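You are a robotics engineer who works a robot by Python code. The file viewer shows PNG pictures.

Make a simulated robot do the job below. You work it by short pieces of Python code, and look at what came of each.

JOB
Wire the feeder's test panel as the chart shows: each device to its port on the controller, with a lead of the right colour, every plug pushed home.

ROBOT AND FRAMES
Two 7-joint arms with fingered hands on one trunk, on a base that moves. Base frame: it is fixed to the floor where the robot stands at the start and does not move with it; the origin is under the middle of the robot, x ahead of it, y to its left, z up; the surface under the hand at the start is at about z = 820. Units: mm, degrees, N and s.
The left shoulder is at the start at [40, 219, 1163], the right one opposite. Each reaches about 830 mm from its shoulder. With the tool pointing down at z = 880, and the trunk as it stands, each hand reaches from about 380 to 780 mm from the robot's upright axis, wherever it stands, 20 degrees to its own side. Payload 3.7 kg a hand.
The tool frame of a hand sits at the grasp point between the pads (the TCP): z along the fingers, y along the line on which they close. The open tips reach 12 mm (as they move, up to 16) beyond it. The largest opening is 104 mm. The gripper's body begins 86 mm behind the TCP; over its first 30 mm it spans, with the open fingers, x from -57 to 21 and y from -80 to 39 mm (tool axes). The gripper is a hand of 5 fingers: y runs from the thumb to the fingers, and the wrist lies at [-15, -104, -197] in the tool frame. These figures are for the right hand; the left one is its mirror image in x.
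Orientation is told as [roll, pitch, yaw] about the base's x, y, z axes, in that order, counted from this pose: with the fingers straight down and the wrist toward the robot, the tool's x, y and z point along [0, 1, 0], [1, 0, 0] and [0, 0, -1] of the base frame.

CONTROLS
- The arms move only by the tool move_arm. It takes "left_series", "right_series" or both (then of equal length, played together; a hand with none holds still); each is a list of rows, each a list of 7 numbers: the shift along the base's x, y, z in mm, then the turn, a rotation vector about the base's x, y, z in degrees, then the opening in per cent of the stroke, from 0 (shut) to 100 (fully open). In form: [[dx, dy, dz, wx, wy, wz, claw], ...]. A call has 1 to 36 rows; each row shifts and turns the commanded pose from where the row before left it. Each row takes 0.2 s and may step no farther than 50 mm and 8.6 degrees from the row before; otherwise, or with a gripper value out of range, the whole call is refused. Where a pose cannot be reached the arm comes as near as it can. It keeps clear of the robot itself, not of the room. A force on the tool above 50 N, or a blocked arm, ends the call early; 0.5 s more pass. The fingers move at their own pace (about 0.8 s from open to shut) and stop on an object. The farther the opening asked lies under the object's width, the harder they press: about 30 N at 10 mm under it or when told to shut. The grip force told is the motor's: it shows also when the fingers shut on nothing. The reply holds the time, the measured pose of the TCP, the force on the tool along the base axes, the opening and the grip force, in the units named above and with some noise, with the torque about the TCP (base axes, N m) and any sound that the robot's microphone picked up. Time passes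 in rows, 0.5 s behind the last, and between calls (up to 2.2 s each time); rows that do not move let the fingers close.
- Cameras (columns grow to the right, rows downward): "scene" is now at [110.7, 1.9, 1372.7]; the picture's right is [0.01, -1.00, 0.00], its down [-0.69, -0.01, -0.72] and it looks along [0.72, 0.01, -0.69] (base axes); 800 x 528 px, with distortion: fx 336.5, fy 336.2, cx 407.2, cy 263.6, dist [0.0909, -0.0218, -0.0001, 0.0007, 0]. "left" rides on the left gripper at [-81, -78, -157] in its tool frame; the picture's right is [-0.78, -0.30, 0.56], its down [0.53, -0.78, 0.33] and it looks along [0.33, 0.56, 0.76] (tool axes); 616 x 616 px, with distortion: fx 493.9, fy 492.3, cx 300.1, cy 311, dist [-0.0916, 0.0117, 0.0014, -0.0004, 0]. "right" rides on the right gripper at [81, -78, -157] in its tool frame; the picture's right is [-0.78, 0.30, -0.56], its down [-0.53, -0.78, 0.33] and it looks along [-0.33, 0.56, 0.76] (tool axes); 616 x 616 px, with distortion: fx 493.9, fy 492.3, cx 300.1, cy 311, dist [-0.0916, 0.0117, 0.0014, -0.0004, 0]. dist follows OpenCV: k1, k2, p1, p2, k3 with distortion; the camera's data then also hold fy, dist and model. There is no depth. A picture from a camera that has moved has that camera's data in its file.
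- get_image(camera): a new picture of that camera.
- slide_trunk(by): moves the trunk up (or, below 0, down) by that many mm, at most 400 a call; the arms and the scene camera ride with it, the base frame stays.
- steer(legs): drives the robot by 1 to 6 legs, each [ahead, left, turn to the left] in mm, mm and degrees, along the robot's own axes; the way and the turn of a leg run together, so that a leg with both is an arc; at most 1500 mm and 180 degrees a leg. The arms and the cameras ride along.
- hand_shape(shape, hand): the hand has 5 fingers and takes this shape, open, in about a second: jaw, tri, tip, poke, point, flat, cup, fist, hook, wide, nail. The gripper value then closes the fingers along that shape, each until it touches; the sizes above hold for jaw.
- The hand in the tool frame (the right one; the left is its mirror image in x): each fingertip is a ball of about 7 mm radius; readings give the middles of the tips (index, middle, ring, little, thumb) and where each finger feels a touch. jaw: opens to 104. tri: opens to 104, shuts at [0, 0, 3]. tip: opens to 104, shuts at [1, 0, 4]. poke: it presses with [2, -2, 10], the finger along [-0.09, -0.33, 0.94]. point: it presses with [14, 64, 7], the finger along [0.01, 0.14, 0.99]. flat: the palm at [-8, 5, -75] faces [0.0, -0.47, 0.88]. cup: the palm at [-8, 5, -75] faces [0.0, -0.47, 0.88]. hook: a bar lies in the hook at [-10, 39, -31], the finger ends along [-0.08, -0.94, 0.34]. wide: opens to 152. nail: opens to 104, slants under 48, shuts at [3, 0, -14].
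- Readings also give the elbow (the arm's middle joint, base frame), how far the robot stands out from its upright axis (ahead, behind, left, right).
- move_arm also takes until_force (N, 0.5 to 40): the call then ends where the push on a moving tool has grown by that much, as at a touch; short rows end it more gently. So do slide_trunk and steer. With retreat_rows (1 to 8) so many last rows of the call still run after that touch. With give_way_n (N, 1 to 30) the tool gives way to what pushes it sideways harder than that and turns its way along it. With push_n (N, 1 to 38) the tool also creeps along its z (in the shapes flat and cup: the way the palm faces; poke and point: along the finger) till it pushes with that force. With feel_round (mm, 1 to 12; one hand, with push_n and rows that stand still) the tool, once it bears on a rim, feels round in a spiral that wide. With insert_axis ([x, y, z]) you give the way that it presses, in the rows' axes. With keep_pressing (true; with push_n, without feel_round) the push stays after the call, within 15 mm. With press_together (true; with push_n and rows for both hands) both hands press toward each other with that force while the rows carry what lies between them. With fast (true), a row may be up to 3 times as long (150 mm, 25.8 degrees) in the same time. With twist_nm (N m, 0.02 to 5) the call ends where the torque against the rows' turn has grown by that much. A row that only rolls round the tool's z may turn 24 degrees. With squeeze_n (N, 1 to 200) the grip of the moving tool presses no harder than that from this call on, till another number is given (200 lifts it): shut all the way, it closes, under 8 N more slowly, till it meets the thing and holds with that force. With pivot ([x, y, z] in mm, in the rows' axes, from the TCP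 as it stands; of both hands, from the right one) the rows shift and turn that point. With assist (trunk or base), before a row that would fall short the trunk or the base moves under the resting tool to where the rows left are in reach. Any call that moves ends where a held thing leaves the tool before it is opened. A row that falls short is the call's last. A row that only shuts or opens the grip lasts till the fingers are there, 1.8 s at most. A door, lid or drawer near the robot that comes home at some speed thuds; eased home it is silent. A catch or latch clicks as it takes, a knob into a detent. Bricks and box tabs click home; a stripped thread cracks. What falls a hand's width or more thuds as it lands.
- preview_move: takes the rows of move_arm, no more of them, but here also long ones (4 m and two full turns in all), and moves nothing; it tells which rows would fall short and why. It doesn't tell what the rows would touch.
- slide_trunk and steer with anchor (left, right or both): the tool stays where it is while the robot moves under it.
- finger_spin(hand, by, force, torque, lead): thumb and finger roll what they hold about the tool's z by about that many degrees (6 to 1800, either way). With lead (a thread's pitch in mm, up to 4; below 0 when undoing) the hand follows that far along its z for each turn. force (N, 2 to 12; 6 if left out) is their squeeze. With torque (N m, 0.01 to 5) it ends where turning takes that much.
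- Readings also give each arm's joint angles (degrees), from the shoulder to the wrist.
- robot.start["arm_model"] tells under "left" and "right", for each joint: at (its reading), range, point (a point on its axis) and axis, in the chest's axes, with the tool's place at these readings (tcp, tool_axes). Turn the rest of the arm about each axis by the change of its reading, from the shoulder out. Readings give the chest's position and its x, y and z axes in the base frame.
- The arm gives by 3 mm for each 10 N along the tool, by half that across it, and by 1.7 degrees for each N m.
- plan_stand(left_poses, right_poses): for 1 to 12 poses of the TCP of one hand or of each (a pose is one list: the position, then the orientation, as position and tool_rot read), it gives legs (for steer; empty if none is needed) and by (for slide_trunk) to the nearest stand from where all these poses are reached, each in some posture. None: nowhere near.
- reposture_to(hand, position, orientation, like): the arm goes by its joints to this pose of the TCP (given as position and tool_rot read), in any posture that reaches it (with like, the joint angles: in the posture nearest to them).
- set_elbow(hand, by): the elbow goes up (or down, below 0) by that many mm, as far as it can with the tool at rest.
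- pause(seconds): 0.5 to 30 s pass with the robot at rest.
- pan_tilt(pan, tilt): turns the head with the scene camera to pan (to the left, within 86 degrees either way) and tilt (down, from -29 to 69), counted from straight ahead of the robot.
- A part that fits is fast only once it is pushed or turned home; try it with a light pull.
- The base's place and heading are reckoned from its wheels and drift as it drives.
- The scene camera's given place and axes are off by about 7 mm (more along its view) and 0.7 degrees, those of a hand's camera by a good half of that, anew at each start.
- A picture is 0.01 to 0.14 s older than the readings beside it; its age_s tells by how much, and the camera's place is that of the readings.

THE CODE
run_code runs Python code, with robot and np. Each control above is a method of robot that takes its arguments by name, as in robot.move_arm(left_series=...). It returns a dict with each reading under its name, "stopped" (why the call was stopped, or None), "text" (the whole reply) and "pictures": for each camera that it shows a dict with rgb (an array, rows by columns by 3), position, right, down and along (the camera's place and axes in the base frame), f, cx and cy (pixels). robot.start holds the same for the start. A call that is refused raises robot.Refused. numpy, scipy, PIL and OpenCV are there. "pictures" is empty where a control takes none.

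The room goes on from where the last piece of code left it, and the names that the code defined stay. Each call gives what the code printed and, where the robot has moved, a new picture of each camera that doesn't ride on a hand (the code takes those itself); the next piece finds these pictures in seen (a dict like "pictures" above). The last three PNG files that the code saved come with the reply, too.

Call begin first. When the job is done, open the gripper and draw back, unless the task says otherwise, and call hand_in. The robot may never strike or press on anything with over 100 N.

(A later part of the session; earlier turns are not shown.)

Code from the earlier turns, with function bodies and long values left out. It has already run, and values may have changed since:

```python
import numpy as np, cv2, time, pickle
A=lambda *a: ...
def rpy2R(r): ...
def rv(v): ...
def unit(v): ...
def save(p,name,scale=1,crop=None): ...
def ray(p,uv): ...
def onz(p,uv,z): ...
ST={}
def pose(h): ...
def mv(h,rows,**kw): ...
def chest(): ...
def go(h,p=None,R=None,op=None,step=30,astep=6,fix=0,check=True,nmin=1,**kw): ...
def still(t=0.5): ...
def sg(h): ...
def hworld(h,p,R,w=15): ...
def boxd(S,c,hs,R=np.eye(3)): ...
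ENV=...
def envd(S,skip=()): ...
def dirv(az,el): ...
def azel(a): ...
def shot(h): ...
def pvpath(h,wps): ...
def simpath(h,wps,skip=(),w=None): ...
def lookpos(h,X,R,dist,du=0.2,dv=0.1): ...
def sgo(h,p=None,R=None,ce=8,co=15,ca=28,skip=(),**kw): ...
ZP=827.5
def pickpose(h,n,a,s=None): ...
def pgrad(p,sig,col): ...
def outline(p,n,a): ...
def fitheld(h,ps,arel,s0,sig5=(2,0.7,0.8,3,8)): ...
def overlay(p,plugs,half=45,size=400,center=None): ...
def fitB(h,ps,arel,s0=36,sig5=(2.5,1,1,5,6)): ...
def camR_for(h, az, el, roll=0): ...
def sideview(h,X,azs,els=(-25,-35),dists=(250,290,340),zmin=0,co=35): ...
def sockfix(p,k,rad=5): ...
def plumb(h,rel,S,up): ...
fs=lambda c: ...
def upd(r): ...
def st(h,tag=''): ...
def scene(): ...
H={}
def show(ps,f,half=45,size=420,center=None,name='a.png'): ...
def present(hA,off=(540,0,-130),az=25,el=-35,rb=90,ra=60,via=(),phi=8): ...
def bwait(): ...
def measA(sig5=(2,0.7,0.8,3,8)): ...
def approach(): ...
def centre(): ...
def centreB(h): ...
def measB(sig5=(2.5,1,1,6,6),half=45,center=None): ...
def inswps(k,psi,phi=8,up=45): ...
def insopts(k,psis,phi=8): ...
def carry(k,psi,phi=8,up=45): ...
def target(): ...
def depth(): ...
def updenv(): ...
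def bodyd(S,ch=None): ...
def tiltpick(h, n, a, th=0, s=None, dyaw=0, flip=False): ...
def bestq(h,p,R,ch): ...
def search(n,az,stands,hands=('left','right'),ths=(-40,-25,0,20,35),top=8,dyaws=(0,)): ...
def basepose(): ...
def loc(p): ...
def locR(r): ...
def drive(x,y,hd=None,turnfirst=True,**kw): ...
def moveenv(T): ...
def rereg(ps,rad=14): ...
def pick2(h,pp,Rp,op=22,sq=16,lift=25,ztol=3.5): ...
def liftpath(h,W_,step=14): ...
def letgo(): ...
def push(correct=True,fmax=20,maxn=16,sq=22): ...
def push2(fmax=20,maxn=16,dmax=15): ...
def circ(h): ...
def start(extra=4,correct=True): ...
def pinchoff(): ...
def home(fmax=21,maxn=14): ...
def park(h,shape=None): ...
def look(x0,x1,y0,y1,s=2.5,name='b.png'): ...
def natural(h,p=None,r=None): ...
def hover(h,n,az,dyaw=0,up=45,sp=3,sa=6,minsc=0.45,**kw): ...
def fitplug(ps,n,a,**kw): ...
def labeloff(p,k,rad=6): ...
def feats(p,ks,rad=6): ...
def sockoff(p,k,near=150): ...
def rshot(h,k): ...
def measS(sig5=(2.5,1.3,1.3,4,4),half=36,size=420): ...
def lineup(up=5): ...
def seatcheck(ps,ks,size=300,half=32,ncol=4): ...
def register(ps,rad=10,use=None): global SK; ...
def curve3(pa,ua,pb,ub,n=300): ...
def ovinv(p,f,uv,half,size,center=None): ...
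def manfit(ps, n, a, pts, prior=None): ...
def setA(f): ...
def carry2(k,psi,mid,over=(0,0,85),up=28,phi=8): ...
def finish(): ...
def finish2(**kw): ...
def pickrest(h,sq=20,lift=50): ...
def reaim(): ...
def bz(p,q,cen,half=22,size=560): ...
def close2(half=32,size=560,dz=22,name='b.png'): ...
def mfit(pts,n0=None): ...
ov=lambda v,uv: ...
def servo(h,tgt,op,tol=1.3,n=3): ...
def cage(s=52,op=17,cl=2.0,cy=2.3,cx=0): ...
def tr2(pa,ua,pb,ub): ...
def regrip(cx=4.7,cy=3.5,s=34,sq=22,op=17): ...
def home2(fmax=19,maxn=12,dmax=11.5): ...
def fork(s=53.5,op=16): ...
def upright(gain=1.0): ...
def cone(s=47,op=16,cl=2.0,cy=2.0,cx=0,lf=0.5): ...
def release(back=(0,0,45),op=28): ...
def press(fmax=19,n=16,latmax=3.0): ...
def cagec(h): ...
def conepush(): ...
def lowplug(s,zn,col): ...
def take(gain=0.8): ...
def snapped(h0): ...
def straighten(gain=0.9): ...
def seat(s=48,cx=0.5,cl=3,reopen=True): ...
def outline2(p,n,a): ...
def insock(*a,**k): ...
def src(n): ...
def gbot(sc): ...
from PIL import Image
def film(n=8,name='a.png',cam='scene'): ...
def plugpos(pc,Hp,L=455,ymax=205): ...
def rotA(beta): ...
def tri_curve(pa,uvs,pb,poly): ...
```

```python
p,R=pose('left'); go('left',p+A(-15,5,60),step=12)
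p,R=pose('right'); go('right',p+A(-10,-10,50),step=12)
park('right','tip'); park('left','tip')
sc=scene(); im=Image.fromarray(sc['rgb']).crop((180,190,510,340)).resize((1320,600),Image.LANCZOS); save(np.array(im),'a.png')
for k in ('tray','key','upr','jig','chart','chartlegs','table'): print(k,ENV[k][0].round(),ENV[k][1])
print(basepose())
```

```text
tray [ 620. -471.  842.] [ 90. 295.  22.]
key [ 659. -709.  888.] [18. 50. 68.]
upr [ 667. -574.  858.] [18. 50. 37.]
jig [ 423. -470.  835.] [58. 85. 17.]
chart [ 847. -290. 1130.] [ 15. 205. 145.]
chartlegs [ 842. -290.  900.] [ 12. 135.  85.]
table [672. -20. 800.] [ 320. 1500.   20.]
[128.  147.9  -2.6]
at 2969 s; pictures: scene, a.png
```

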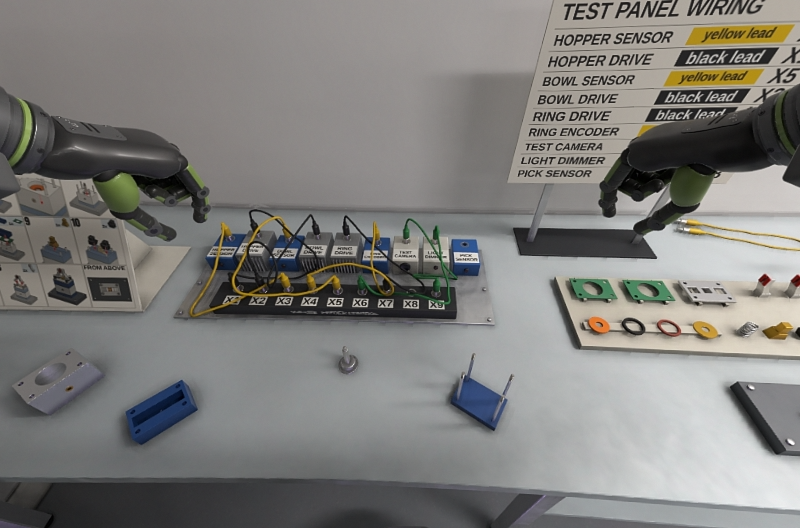

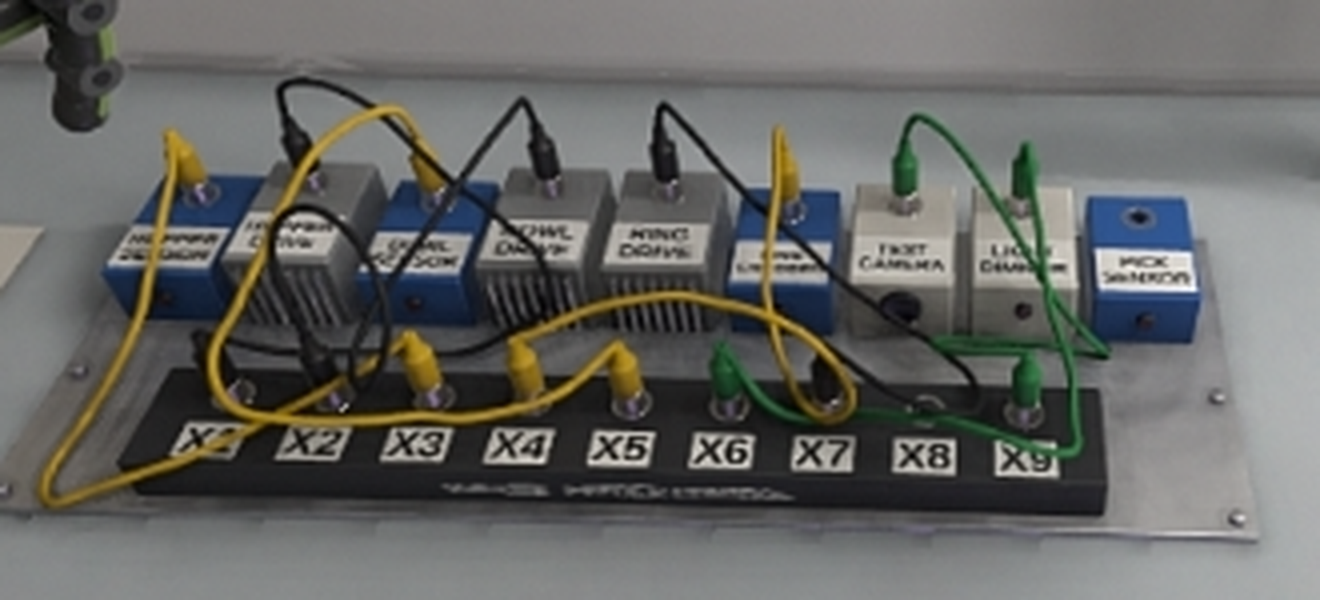

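```python
drive(60,150,-2.6)
drive(15,-640,-2.6)
sc=look(560,1000,-900,-380,s=2.0)
```

```text
base [60.6, 159.0, -2.6] None
base [14.8, -637.5, -3.4] None
at 2976 s; pictures: scene, b.png
```

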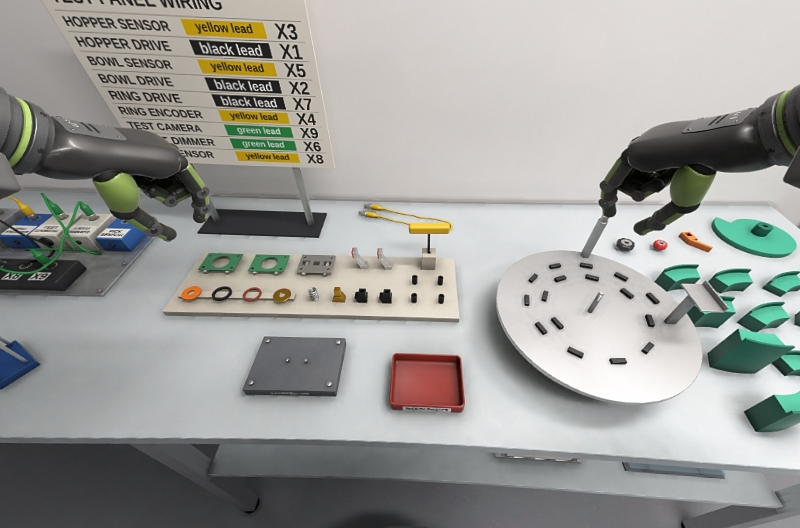

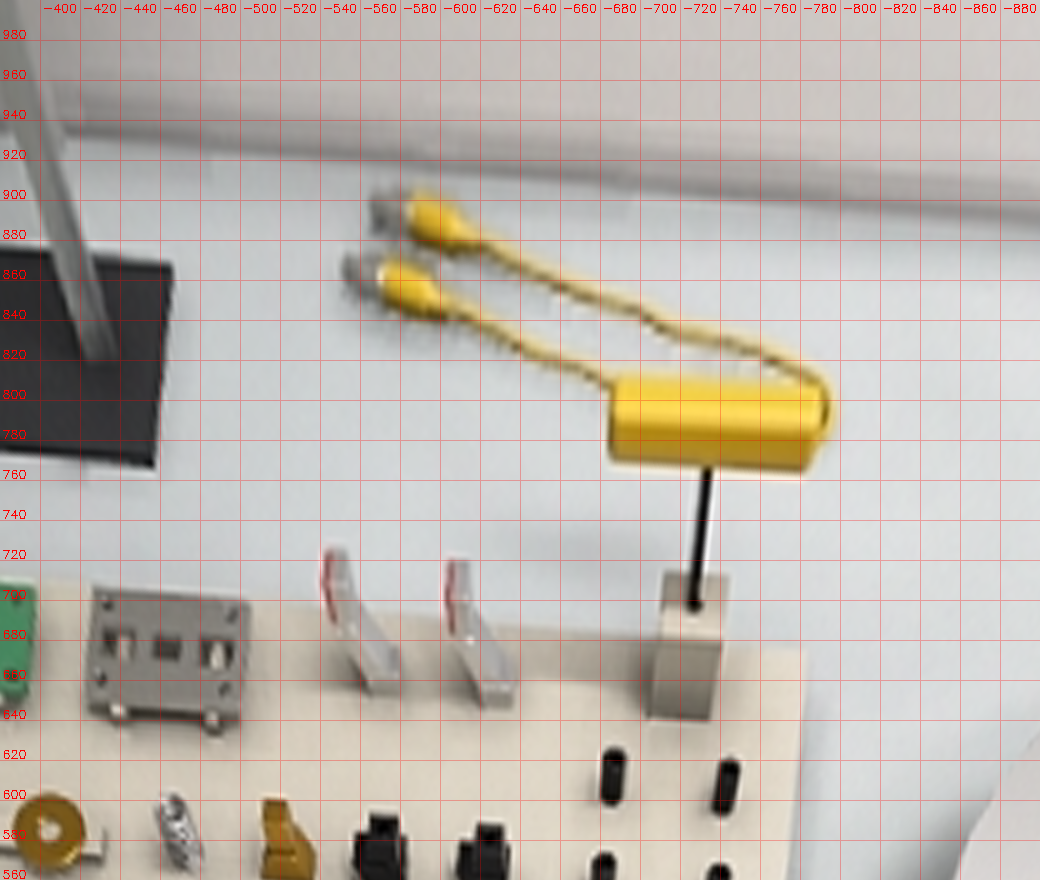

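```python
def onx(p,uv,x):
    d=ray(p,uv); o=A(p['position']); return o+d*(x-o[0])/d[0]
print('chart corner',onx(sc,(335,166),822),onx(sc,(308,0),835))
print('edge',[onz(sc,u,820).round() for u in [(100,441),(400,452),(700,465)]])
print('wall',[onz(sc,u,820).round() for u in [(350,201),(500,206),(700,209)]])
print('key',onx(sc,(410,226),655),onx(sc,(450,228),650))
print('upr',onx(sc,(355,248),662),onx(sc,(380,248),657))
print('bowl rim',[onz(sc,u,880).round() for u in [(497,300),(560,250),(700,350),(600,400)]])
print('post',[onz(sc,(585,255),z).round() for z in (820,880)],[onx(sc,(602,220),x).round() for x in (640,700)])
im=Image.fromarray(sc['rgb']).crop((300,140,700,420)).resize((1200,840),Image.LANCZOS); save(np.array(im),'a.png')
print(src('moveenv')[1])
```

```text
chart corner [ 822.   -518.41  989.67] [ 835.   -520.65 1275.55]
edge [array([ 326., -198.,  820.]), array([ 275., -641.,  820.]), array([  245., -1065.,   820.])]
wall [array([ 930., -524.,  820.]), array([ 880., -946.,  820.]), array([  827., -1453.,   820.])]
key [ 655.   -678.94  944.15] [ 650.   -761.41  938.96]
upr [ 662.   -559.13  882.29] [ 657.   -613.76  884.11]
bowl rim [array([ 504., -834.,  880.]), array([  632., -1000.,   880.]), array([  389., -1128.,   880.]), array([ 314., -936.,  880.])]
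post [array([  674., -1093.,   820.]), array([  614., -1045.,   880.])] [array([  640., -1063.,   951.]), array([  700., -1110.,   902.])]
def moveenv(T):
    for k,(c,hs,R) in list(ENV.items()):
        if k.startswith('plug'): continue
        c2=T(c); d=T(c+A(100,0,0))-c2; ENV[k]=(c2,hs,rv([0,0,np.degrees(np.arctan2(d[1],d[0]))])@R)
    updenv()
at 2976 s; pictures: a.png
```

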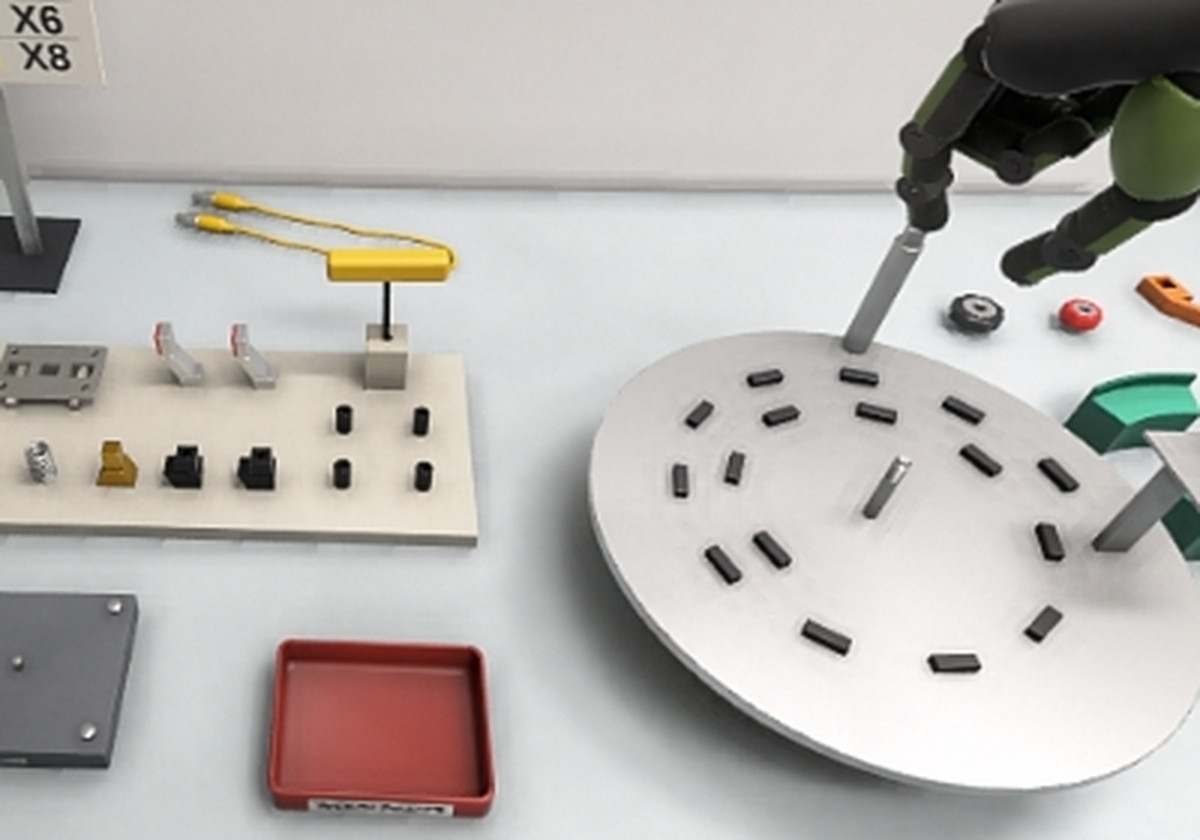

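```python
import copy
ENV0=copy.deepcopy(ENV)
def shenv(k,d): c,h_,R_=ENV[k]; ENV[k]=(c+A(d),h_,R_)
shenv('chart',(-12,-25,0)); shenv('chartlegs',(-12,-25,0)); shenv('key',(-7,-11,0)); shenv('upr',(-7,-13,0)); shenv('tray',(-10,-15,0))
Rw=rv([0,0,-6.7]); ENV['wall']=(A(922,-524,1000)+Rw@A(100,0,0),A(100,2000,1000),Rw)
ENV['bowl']=(A(470,-1030,860),A(200,200,50),Rw); ENV['bpost']=(A(655,-1075,900),A(45,45,80),Rw); ENV['bpost2']=(A(470,-1190,910),A(90,80,100),Rw)
drive(38,-790,-4.5)
sc=look(600,960,-960,-480,s=2.2)
```

```text
base [40.9, -786.8, -4.4] None
at 2978 s; pictures: scene, b.png
```

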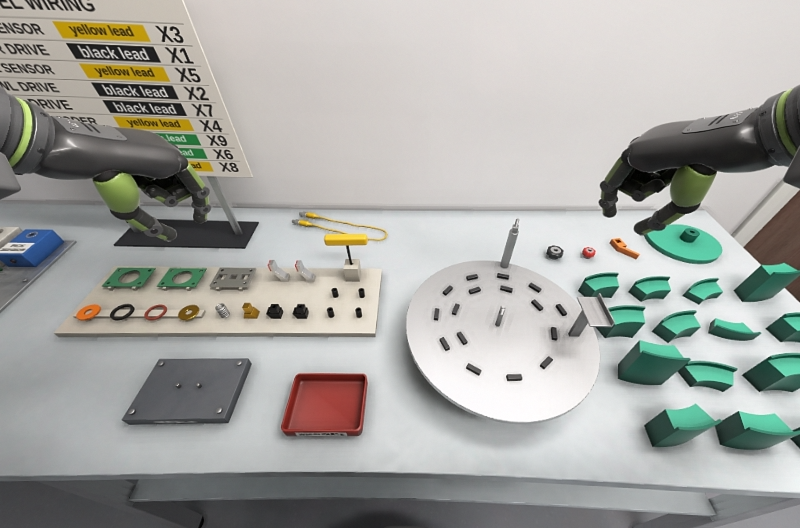

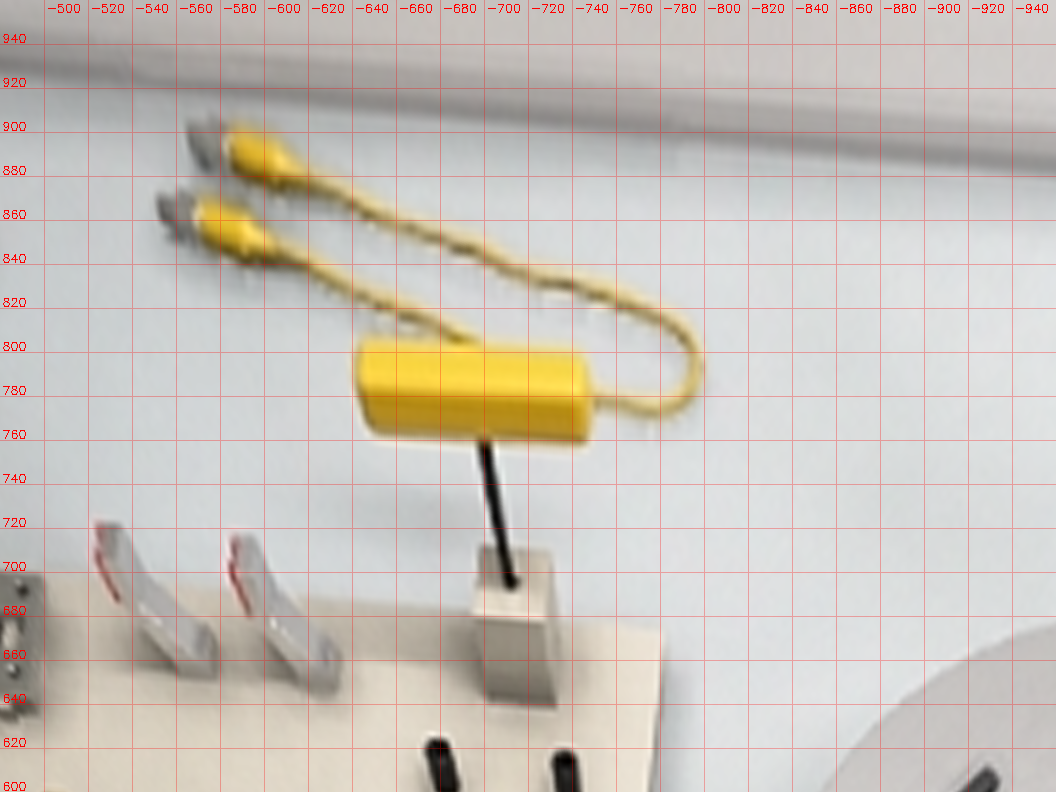

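```python
COL='yellow'
Rd=rpy2R([0,0,-17]); Pd=A(803,-766,833)
W_=[(A(700,-720,1100),rpy2R([0,-5,-25])),(Pd+A(-10,0,150),Rd),(Pd+A(0,0,40),Rd)]
W2=W_+[(Pd,Rd),(Pd+A(-75,-115,0),rpy2R([0,0,-25]))]
print(pvpath('left',W2),simpath('left',W2,skip=('table',)))
```

```text
18 rows: hort: row 10, 11, 12, 13, 14 (row 10: the arm is stretched; short by 10.0 mm and 1.0 degrees; another posture of the arm reaches ((np.float64(-25.216900248767814), 'bowl'), (np.float64(24.31113335890464), 'key'), np.float64(200.24834702798904))
at 2978 s; pictures: scene
```

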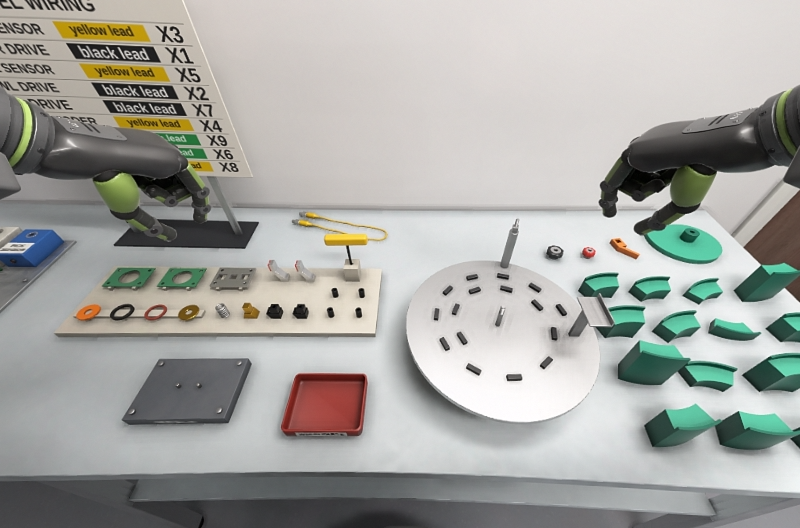

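```python
print([onz(sc,u,885).round() for u in [(407,315),(490,262),(600,350),(520,421)]])
ENV['bowl']=(A(480,-1020,860),A(185,135,45),Rw); ENV['bowl2']=(A(480,-1020,860),A(135,190,45),Rw)
drive(36,-845,-4.5)
print(ST['chest position'])
upd(robot.slide_trunk(by=-50)); print(ST['chest position'],pose('right')[0],ST['right_elbow'])
sc=look(600,960,-960,-480,s=2.2)
for pit in (0,-3,-6):
  for yaw in (-17,-8,0):
    Rd=rpy2R([0,pit,yaw]); Pd=A(801,-766,833)
    W_=[(A(700,-740,1100),rpy2R([0,-5,-25])),(Pd+A(-10,0,150),Rd),(Pd+A(0,0,40),Rd)]
    W2=W_+[(Pd,Rd),(Pd+A(-70,-105,0),Rd)]
    print(pit,yaw,pvpath('left',W2)[:70],[ (round(x[0]),x[1]) for x in simpath('left',W2,skip=('table',))[:2]])
```

```text
[array([ 498., -827.,  885.]), array([  619., -1009.,   885.]), array([  407., -1133.,   885.]), array([ 307., -971.,  885.])]
base [35.7, -846.7, -4.5] None
[37.1, -849.7, 1163.9]
[35.5, -847.0, 1112.8] [  446.1 -1146.4  1072.8] [125.7, -1378.3, 1145.4]
0 -17 17 rows: hort: row 10, 13 (row 10: the arm is stretched; short by 4.0  [(7, 'key'), (27, 'key')]
0 -8 17 rows: hort: row 12, 13, 14 (row 12: the arm is stretched; short by  [(9, 'key'), (29, 'key')]
0 0 17 rows: hort: row 13, 14 (row 13: the arm is stretched; short by 36.0 [(11, 'key'), (26, 'key')]
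-3 -17 17 rows: hort: row 14 (row 14: the arm is stretched; short by 38.0 mm  [(-1, 'key'), (20, 'key')]
-3 -8 17 rows: hort: row 14 (row 14: the arm is stretched; short by 9.0 mm a [(0, 'key'), (23, 'key')]
-3 0 ok [(4, 'key'), (23, 'key')]
-6 -17 ok [(-9, 'key'), (14, 'key')]
-6 -8 ok [(-7, 'key'), (15, 'key')]
-6 0 ok [(-5, 'key'), (15, 'key')]
at 2981 s; pictures: scene, b.png
```

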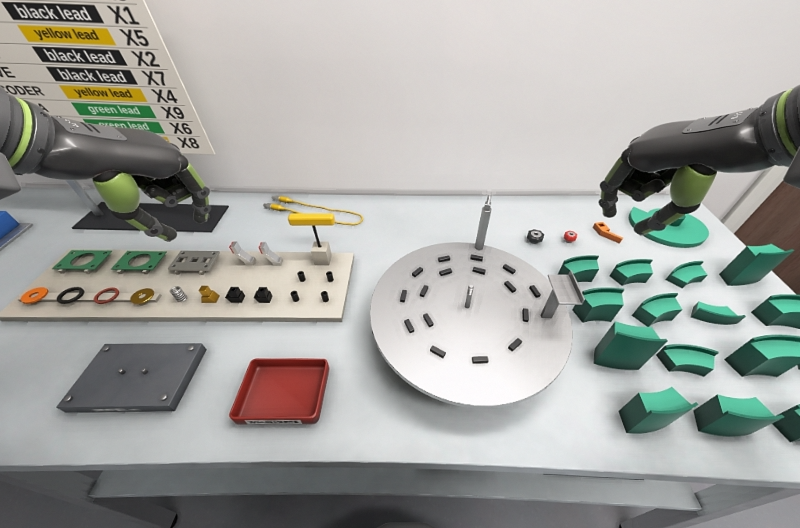

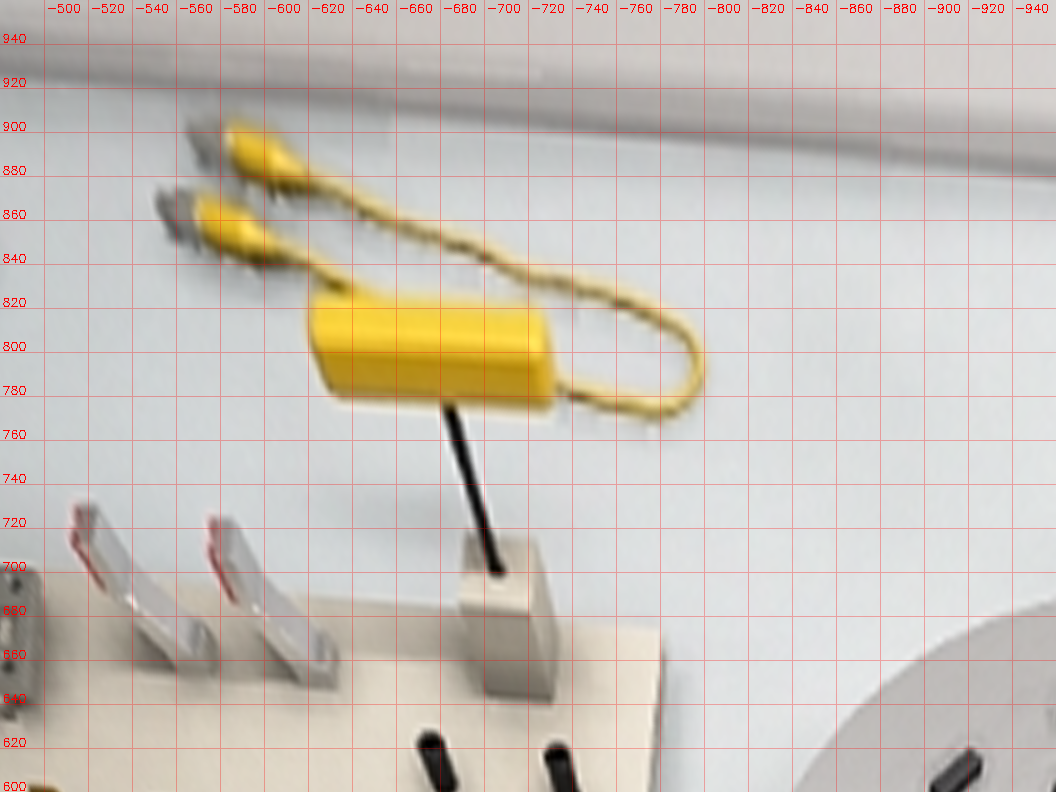

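```python
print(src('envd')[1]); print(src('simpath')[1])
res=[]
for roll in (0,10,20,30):
  for pit in (0,-6,-12,-18):
    for yaw in (-20,-10,0,10,20):
        R_=rpy2R([roll,pit,yaw]); ok=[]
        for P_ in (A(801,-768,833),A(765,-820,833),A(735,-870,833)):
            S=hworld('left',P_,R_,5); ok.append(envd(S,skip=('table',)))
        wr=A(801,-768,833)+R_@A(15,-104,-197)
        m=min(ok,key=lambda x:x[0]); res.append((roll,pit,yaw,round(m[0]),m[1],wr.round()))
for r in res:
    if r[3]>25: print(r)
```

```text
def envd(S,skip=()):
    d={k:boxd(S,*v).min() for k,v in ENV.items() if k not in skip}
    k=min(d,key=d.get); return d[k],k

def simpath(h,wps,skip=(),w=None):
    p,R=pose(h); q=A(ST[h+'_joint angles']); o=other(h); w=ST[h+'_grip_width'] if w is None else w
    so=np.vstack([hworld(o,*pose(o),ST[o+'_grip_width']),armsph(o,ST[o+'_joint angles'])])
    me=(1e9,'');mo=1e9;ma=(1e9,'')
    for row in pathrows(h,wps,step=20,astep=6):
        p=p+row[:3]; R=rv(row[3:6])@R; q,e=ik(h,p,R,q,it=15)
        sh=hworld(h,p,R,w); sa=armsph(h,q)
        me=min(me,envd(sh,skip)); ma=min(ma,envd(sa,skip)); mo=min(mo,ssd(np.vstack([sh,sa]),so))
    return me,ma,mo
at 2981 s; pictures: none, as the robot has not moved
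```

```python
for r in sorted(res,key=lambda r:-r[3])[:14]: print(r)
R_=rpy2R([20,-6,0])
for P_ in (A(801,-768,833),A(765,-820,833),A(735,-870,833)):
    S=hworld('left',P_,R_,5)
    for k in ('key','tray','bowl','bowl2','bpost','wall'):
        d=boxd(S,*ENV[k]); i=d.argmin(); print(k,round(d[i]),S[i].round(),end=' | ')
    print()
print(ENV['tray'],ENV['key'])
```

```text
(10, 0, -10, 15, 'bowl', array([ 695., -769., 1030.]))
(10, 0, -20, 14, 'key', array([ 697., -751., 1030.]))
(0, 0, 0, 13, 'key', array([ 697., -753., 1030.]))
(0, 0, 10, 10, 'bowl', array([ 696., -771., 1030.]))
(0, 0, -20, 8, 'key', array([ 708., -718., 1030.]))
(0, 0, -10, 8, 'key', array([ 701., -735., 1030.]))
(10, 0, 0, 7, 'bowl', array([ 697., -787., 1030.]))
(20, 0, -20, 7, 'bowl', array([ 685., -782., 1023.]))
(0, 0, 20, 3, 'bowl', array([ 698., -789., 1030.]))
(10, -6, 0, 3, 'key', array([ 677., -787., 1018.]))
(0, -6, 0, 1, 'key', array([ 677., -753., 1018.]))
(0, -6, 10, 1, 'key', array([ 676., -775., 1018.]))
(10, -6, -20, 0, 'key', array([ 678., -744., 1018.]))
(10, -6, -10, 0, 'key', array([ 676., -766., 1018.]))
key 14 [ 678. -821. 1011.   62.] | tray 52 [ 744. -792.  893.   19.] | bowl 22 [ 698. -910.  955.   32.] | bowl2 53 [ 698. -910.  955.   32.] | bpost 92 [ 698. -910.  955.   32.] | wall 50 [ 831. -786.  874.   10.] | 
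key 51 [ 707. -850.  955.   38.] | tray 48 [ 719. -835.  871.   15.] | bowl 18 [ 662. -962.  955.   32.] | bowl2 31 [ 662. -962.  955.   32.] | bpost 36 [ 662. -962.  955.   32.] | wall 80 [ 795. -838.  874.   10.] | 
key 92 [ 677. -900.  955.   38.] | tray 80 [ 733. -848.  900.    9.] | bowl -10 [ 676. -902.  917.   22.] | bowl2 20 [  632. -1012.   955.    32.] | bpost -17 [  632. -1012.   955.    32.] | wall 104 [ 765. -888.  874.   10.] | 
(array([ 610.05, -486.16,  842.  ]), array([ 90., 295.,  22.]), array([[ 1.  ,  0.07,  0.  ],
       [-0.07,  1.  ,  0.  ],
       [ 0.  ,  0.  ,  1.  ]])) (array([ 651.81, -719.78,  888.  ]), array([18., 50., 68.]), array([[ 1.  ,  0.04,  0.  ],
       [-0.04,  1.  ,  0.  ],
       [ 0.  ,  0.  ,  1.  ]]))
at 2981 s; pictures: none, as the robot has not moved
```

```python
upd(robot.slide_trunk(by=50))
upd(robot.pan_tilt(pan=0,tilt=69)); sc=scene(); save(sc['rgb'],'a.png')
upd(robot.pan_tilt(pan=0,tilt=45))
c,Rc=chest(); print(c)
X=A(200,-850,800)
for az in (110,125,140):
    for el in (-45,-60):
        for d in (450,520):
            R_=camR_for('right',az,el,0); q=lookpos('right',X,R_,d)
            m=simpath('right',[(q,R_)]); print(az,el,d,q.round(),[ (round(x[0]),x[1]) for x in m[:2]],round(m[2]),pvpath('right',[(q,R_)])[:60])
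```

```text
[  36.9 -847.2 1164.4]
110 -45 450 [ 326. -964. 1002.] [(47, 'bpost2'), (82, 'bpost2')] 307 ok
110 -45 520 [ 350. -998. 1058.] [(65, 'bpost2'), (111, 'bpost2')] 321 ok
110 -60 450 [ 307. -910. 1034.] [(73, 'bpost2'), (100, 'bpost2')] 245 ok
110 -60 520 [ 325. -930. 1098.] [(94, 'bpost2'), (131, 'bpost2')] 238 ok
125 -45 450 [ 352. -927. 1002.] [(56, 'bpost2'), (60, 'bpost2')] 251 ok
125 -45 520 [ 384. -954. 1058.] [(74, 'bpost2'), (85, 'bpost2')] 257 ok
125 -60 450 [ 319. -880. 1034.] [(76, 'bpost2'), (96, 'bpost2')] 193 ok
125 -60 520 [ 342. -894. 1098.] [(95, 'bpost2'), (129, 'bpost2')] 194 ok
140 -45 450 [ 367. -886. 1002.] [(64, 'bpost2'), (56, 'bpost2')] 192 ok
140 -45 520 [ 404. -903. 1058.] [(81, 'bpost2'), (90, 'bpost2')] 190 ok
140 -60 450 [ 323. -849. 1034.] [(79, 'bpost2'), (98, 'bpost2')] 127 ok
140 -60 520 [ 348. -856. 1098.] [(96, 'bpost2'), (132, 'bpost2')] 146 ok
at 2984 s; pictures: scene, a.png
```

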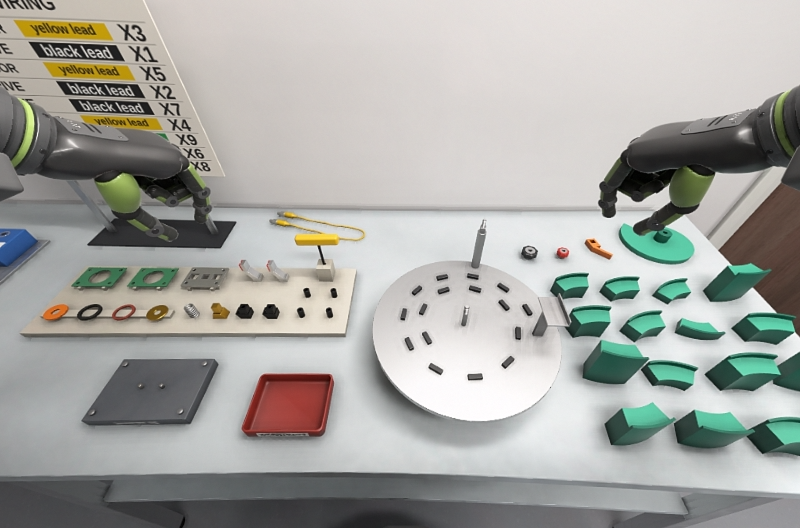

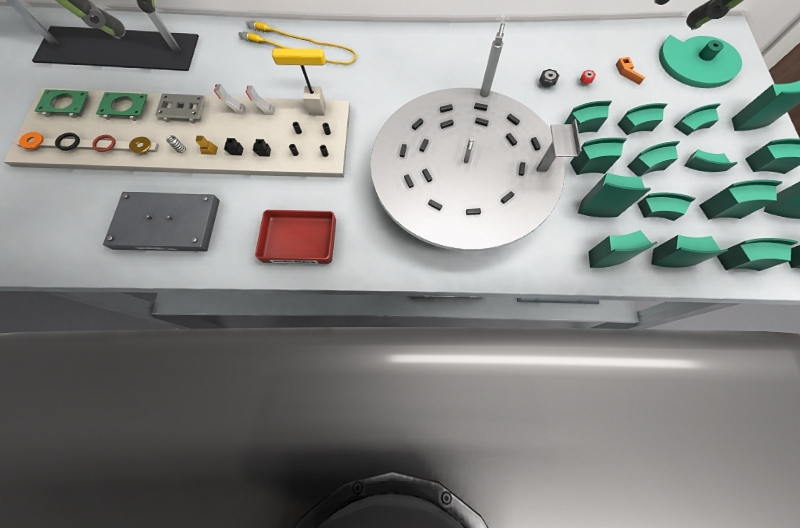

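```python
R_=camR_for('right',110,-55,0); q=lookpos('right',A(190,-850,740),R_,590); print(q)
sgo('right',q,R_); still(); pr=shot('right'); save(pr['rgb'],'a.png'); print(pr['position'],pr['along'])
```

```text
[ 344.49 -978.28 1089.17]
[  364.3  -1059.29  1266.48] [-0.19  0.54 -0.82]
at 2989 s; pictures: scene, a.png
```

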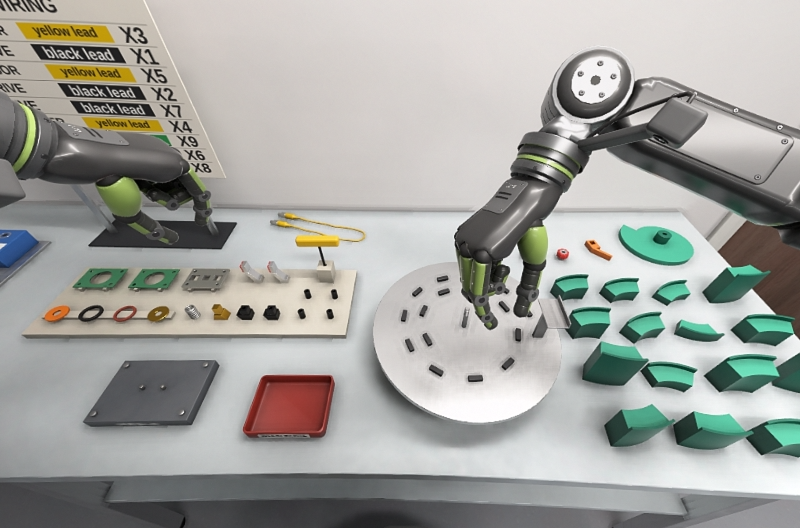

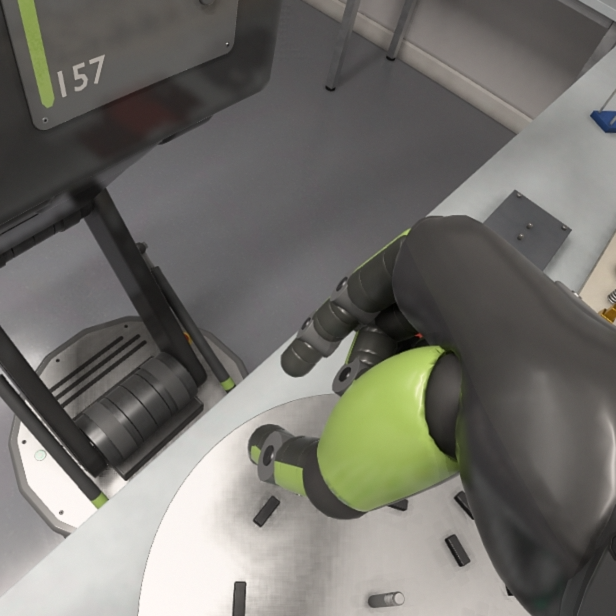

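```python
park('right')
drive(40,-775,-4.5)
drive(40,-775,-30)
upd(robot.pan_tilt(pan=35,tilt=45))
sc=look(600,960,-860,-400,s=2.2)
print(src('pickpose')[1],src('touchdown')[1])
```

```text
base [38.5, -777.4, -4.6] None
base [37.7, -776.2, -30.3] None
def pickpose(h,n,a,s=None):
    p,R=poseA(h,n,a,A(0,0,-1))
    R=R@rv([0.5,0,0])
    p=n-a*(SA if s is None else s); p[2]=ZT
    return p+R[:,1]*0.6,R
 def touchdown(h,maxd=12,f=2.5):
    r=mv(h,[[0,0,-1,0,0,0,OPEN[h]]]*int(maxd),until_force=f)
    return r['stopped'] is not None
at 2998 s; pictures: scene, b.png
```

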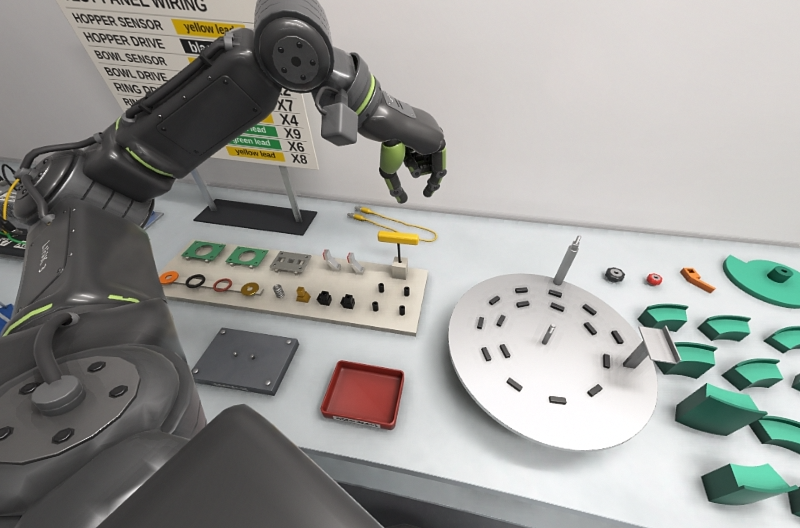

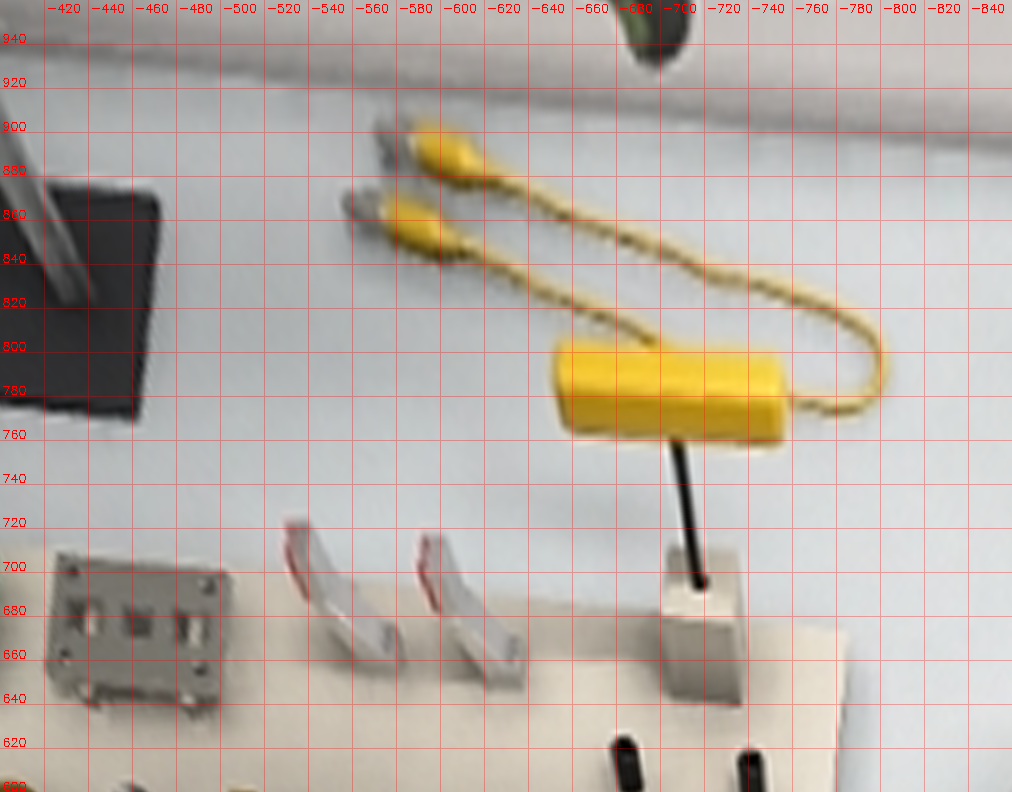

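```python
print('chart corner',onx(sc,(318,168),822))
for k in ('chart','chartlegs','key','upr','tray'): shenv(k,(0,-4,0))
n0=A(867,-556,ZP); a0=dirv(75,0)
def leanpose(n,a,lean,dyaw=0):
    pp,Rp=pickpose('left',n,a); Rp=rv([0,0,dyaw])@Rp
    cen=pp+Rp@A(0,0,3.5); Q=rv(unit(A(Rp[0,1],Rp[1,1],0))*lean); R2=Q@Rp
    return cen-R2@A(0,0,3.5),R2
for lean in (10,15,20,25):
    for dy in (0,8):
        pp,Rp=leanpose(n0,a0,lean,dy)
        W_=[(A(780,-680,1080),Rp),(pp+A(-15,-35,130),Rp),(pp+A(0,0,45),Rp),(pp,Rp)]
        S=hworld('left',pp,Rp,22); S2=hworld('left',pp+A(0,0,45),Rp,22)
        print(lean,dy,(pp+Rp@A(15,-104,-197)).round(),pvpath('left',W_)[:50],[(round(x[0]),x[1]) for x in simpath('left',W_,skip=('table',))[:2]],{k:(round(boxd(S,*ENV[k]).min()),round(boxd(S2,*ENV[k]).min())) for k in ('chart','wall','key','upr')})
```

```text
chart corner [ 822.   -520.34  988.44]
10 0 [ 759. -567. 1030.] ok [(5, 'chart'), (52, 'chart')] {'chart': (5, 5), 'wall': (11, 11), 'key': (51, 77), 'upr': (88, 124)}
10 8 [ 759. -581. 1030.] ok [(9, 'wall'), (56, 'chart')] {'chart': (15, 15), 'wall': (9, 9), 'key': (63, 86), 'upr': (96, 125)}
15 0 [ 754. -583. 1028.] ok [(11, 'wall'), (60, 'chart')] {'chart': (20, 20), 'wall': (11, 11), 'key': (43, 66), 'upr': (81, 117)}
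15 8 [ 757. -598. 1028.] ok [(9, 'wall'), (65, 'chart')] {'chart': (30, 27), 'wall': (9, 9), 'key': (59, 78), 'upr': (93, 124)}
20 0 [ 750. -600. 1024.] ok [(12, 'wall'), (69, 'key')] {'chart': (35, 31), 'wall': (12, 12), 'key': (38, 56), 'upr': (75, 109)}
20 8 [ 755. -615. 1024.] ok [(9, 'wall'), (60, 'key')] {'chart': (42, 36), 'wall': (9, 9), 'key': (55, 71), 'upr': (89, 123)}
25 0 [ 746. -616. 1018.] ok [(12, 'wall'), (55, 'key')] {'chart': (47, 42), 'wall': (12, 12), 'key': (34, 47), 'upr': (71, 102)}
25 8 [ 753. -632. 1018.] ok [(9, 'wall'), (47, 'key')] {'chart': (54, 43), 'wall': (9, 9), 'key': (49, 64), 'upr': (83, 119)}
at 2998 s; pictures: scene
```

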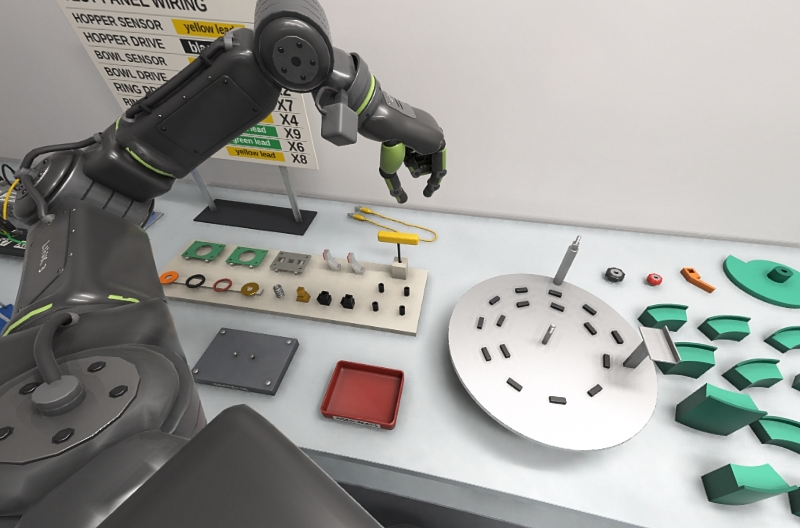

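```python
pp,Rp=leanpose(n0,a0,18,3)
sgo('left',A(780,-680,1080),Rp,op=20,step=20)
sgo('left',pp+A(-18,-35,130),Rp,step=15)
sgo('left',pp+A(-8,0,45),Rp,step=8,ce=5,until_force=4); print(ST['stopped']); still(); st('left')
p=shot('left'); f=fitplug([p],n0,a0,table=True,sp=4,sa=6); print(f[0],azel(f[1]),f[2])
f2=fitplug([p],A(898,-570,ZP),dirv(73,0),table=True,sp=4,sa=6); print(f2[0],azel(f2[1]),f2[2])
save(overlay(p,[f[:2],f2[:2]],75,600),'h.png'); save(p['rgb'],'a.png')
```

```text
None
 [855.7, -574.4, 876.8] [-0.58, 0.21, 0.01] w 19.6 gf 0.0 [] 
[ 867.68 -557.33  827.5 ] [69.5  0. ] 0.6422423399681827
[ 900.16 -571.81  827.5 ] [68.9  0. ] 0.6032403902418548
at 3009 s; pictures: scene, h.png, a.png
```

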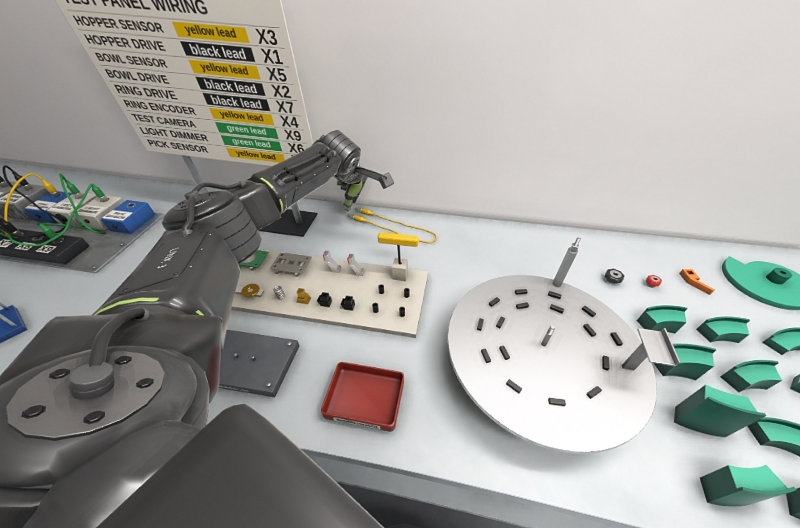

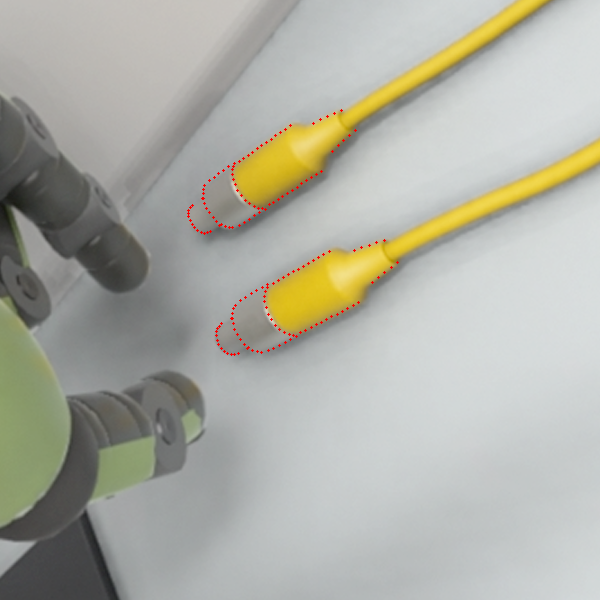

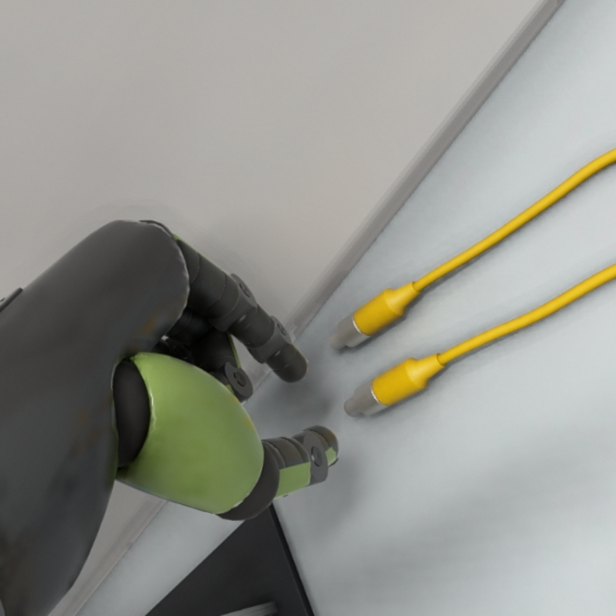

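```python
PL=f[:2]; pp,Rp=leanpose(*PL,19,4)
S=hworld('left',pp+A(0,0,20),Rp,22); print({k:round(boxd(S,*ENV[k]).min()) for k in ('chart','wall','key','upr')},pp)
go('left',pp+A(0,0,22),Rp,op=22,step=8,until_force=4); print(ST['stopped']); still(); st('left')
p=shot('left'); f=fitplug([p],*PL,table=True,sp=2,sa=3); print(f[0],azel(f[1]),f[2]); PL=f[:2]
pp,Rp=leanpose(*PL,19,4)
go('left',pp+A(0,0,4),Rp,step=4,until_force=3); print(ST['stopped']); still(); st('left'); print(pp)
p=shot('left'); save(overlay(p,[PL],50,600),'h.png')
```

```text
{'chart': 29, 'wall': 13, 'key': 41, 'upr': 88} [ 861.61 -575.49  832.8 ]
None
 [860.8, -575.0, 856.3] [0.31, -0.09, -0.05] w 21.0 gf 0.0 [] 
[ 867.95 -556.66  827.5 ] [69.2  0. ] 0.6896122096859285
None
 [860.9, -573.4, 835.9] [0.03, 0.04, -0.27] w 21.0 gf 0.0 [] 
[ 861.78 -574.79  832.8 ]
at 3013 s; pictures: scene, h.png
```

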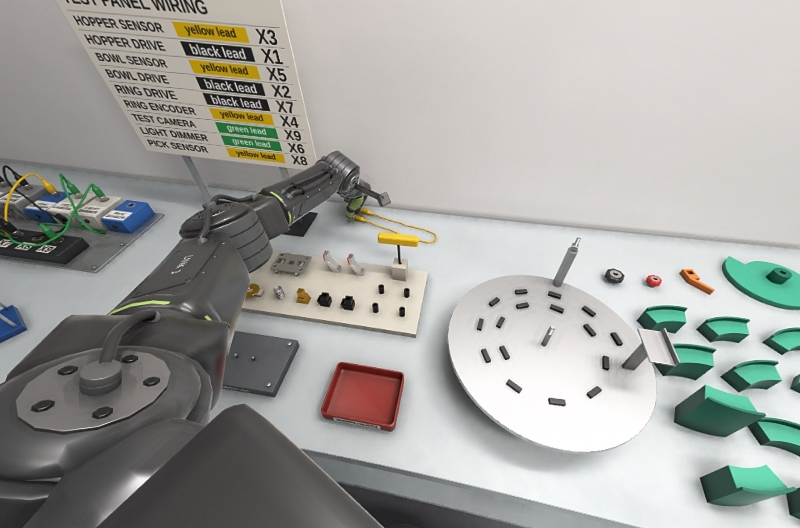

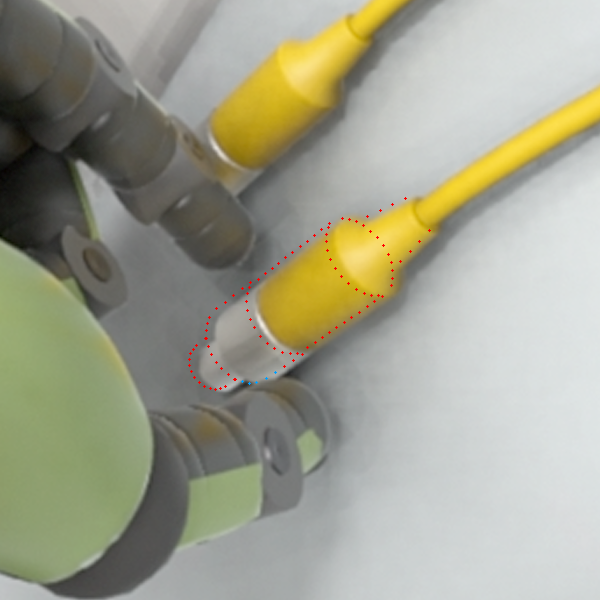

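```python
pickrest('left',sq=20,lift=26)
p=shot('left'); save(p['rgb'],'a.png'); print(A(ST['left_fingertips'])[[0,4]])
```

```text
touch True 833.2 [[-2.7, 21.1, 9.8], None, None, None, None]
 [861.7, -574.3, 833.3] [0.51, -0.05, 1.58] w 10.3 gf 9.2 [[-0.9, 8.1, 5.2], [-1.8, -6.8, 2.7]] 
 [862.7, -573.5, 859.0] [-0.1, -0.5, 0.7] w 10.1 gf 9.3 [[-0.5, 6.6, 3.7], [-1.5, -6.8, 2.9]] 
[[ -1.1  12.    4.4]
 [ -0.4 -12.    3.4]]
at 3018 s; pictures: scene, a.png
```

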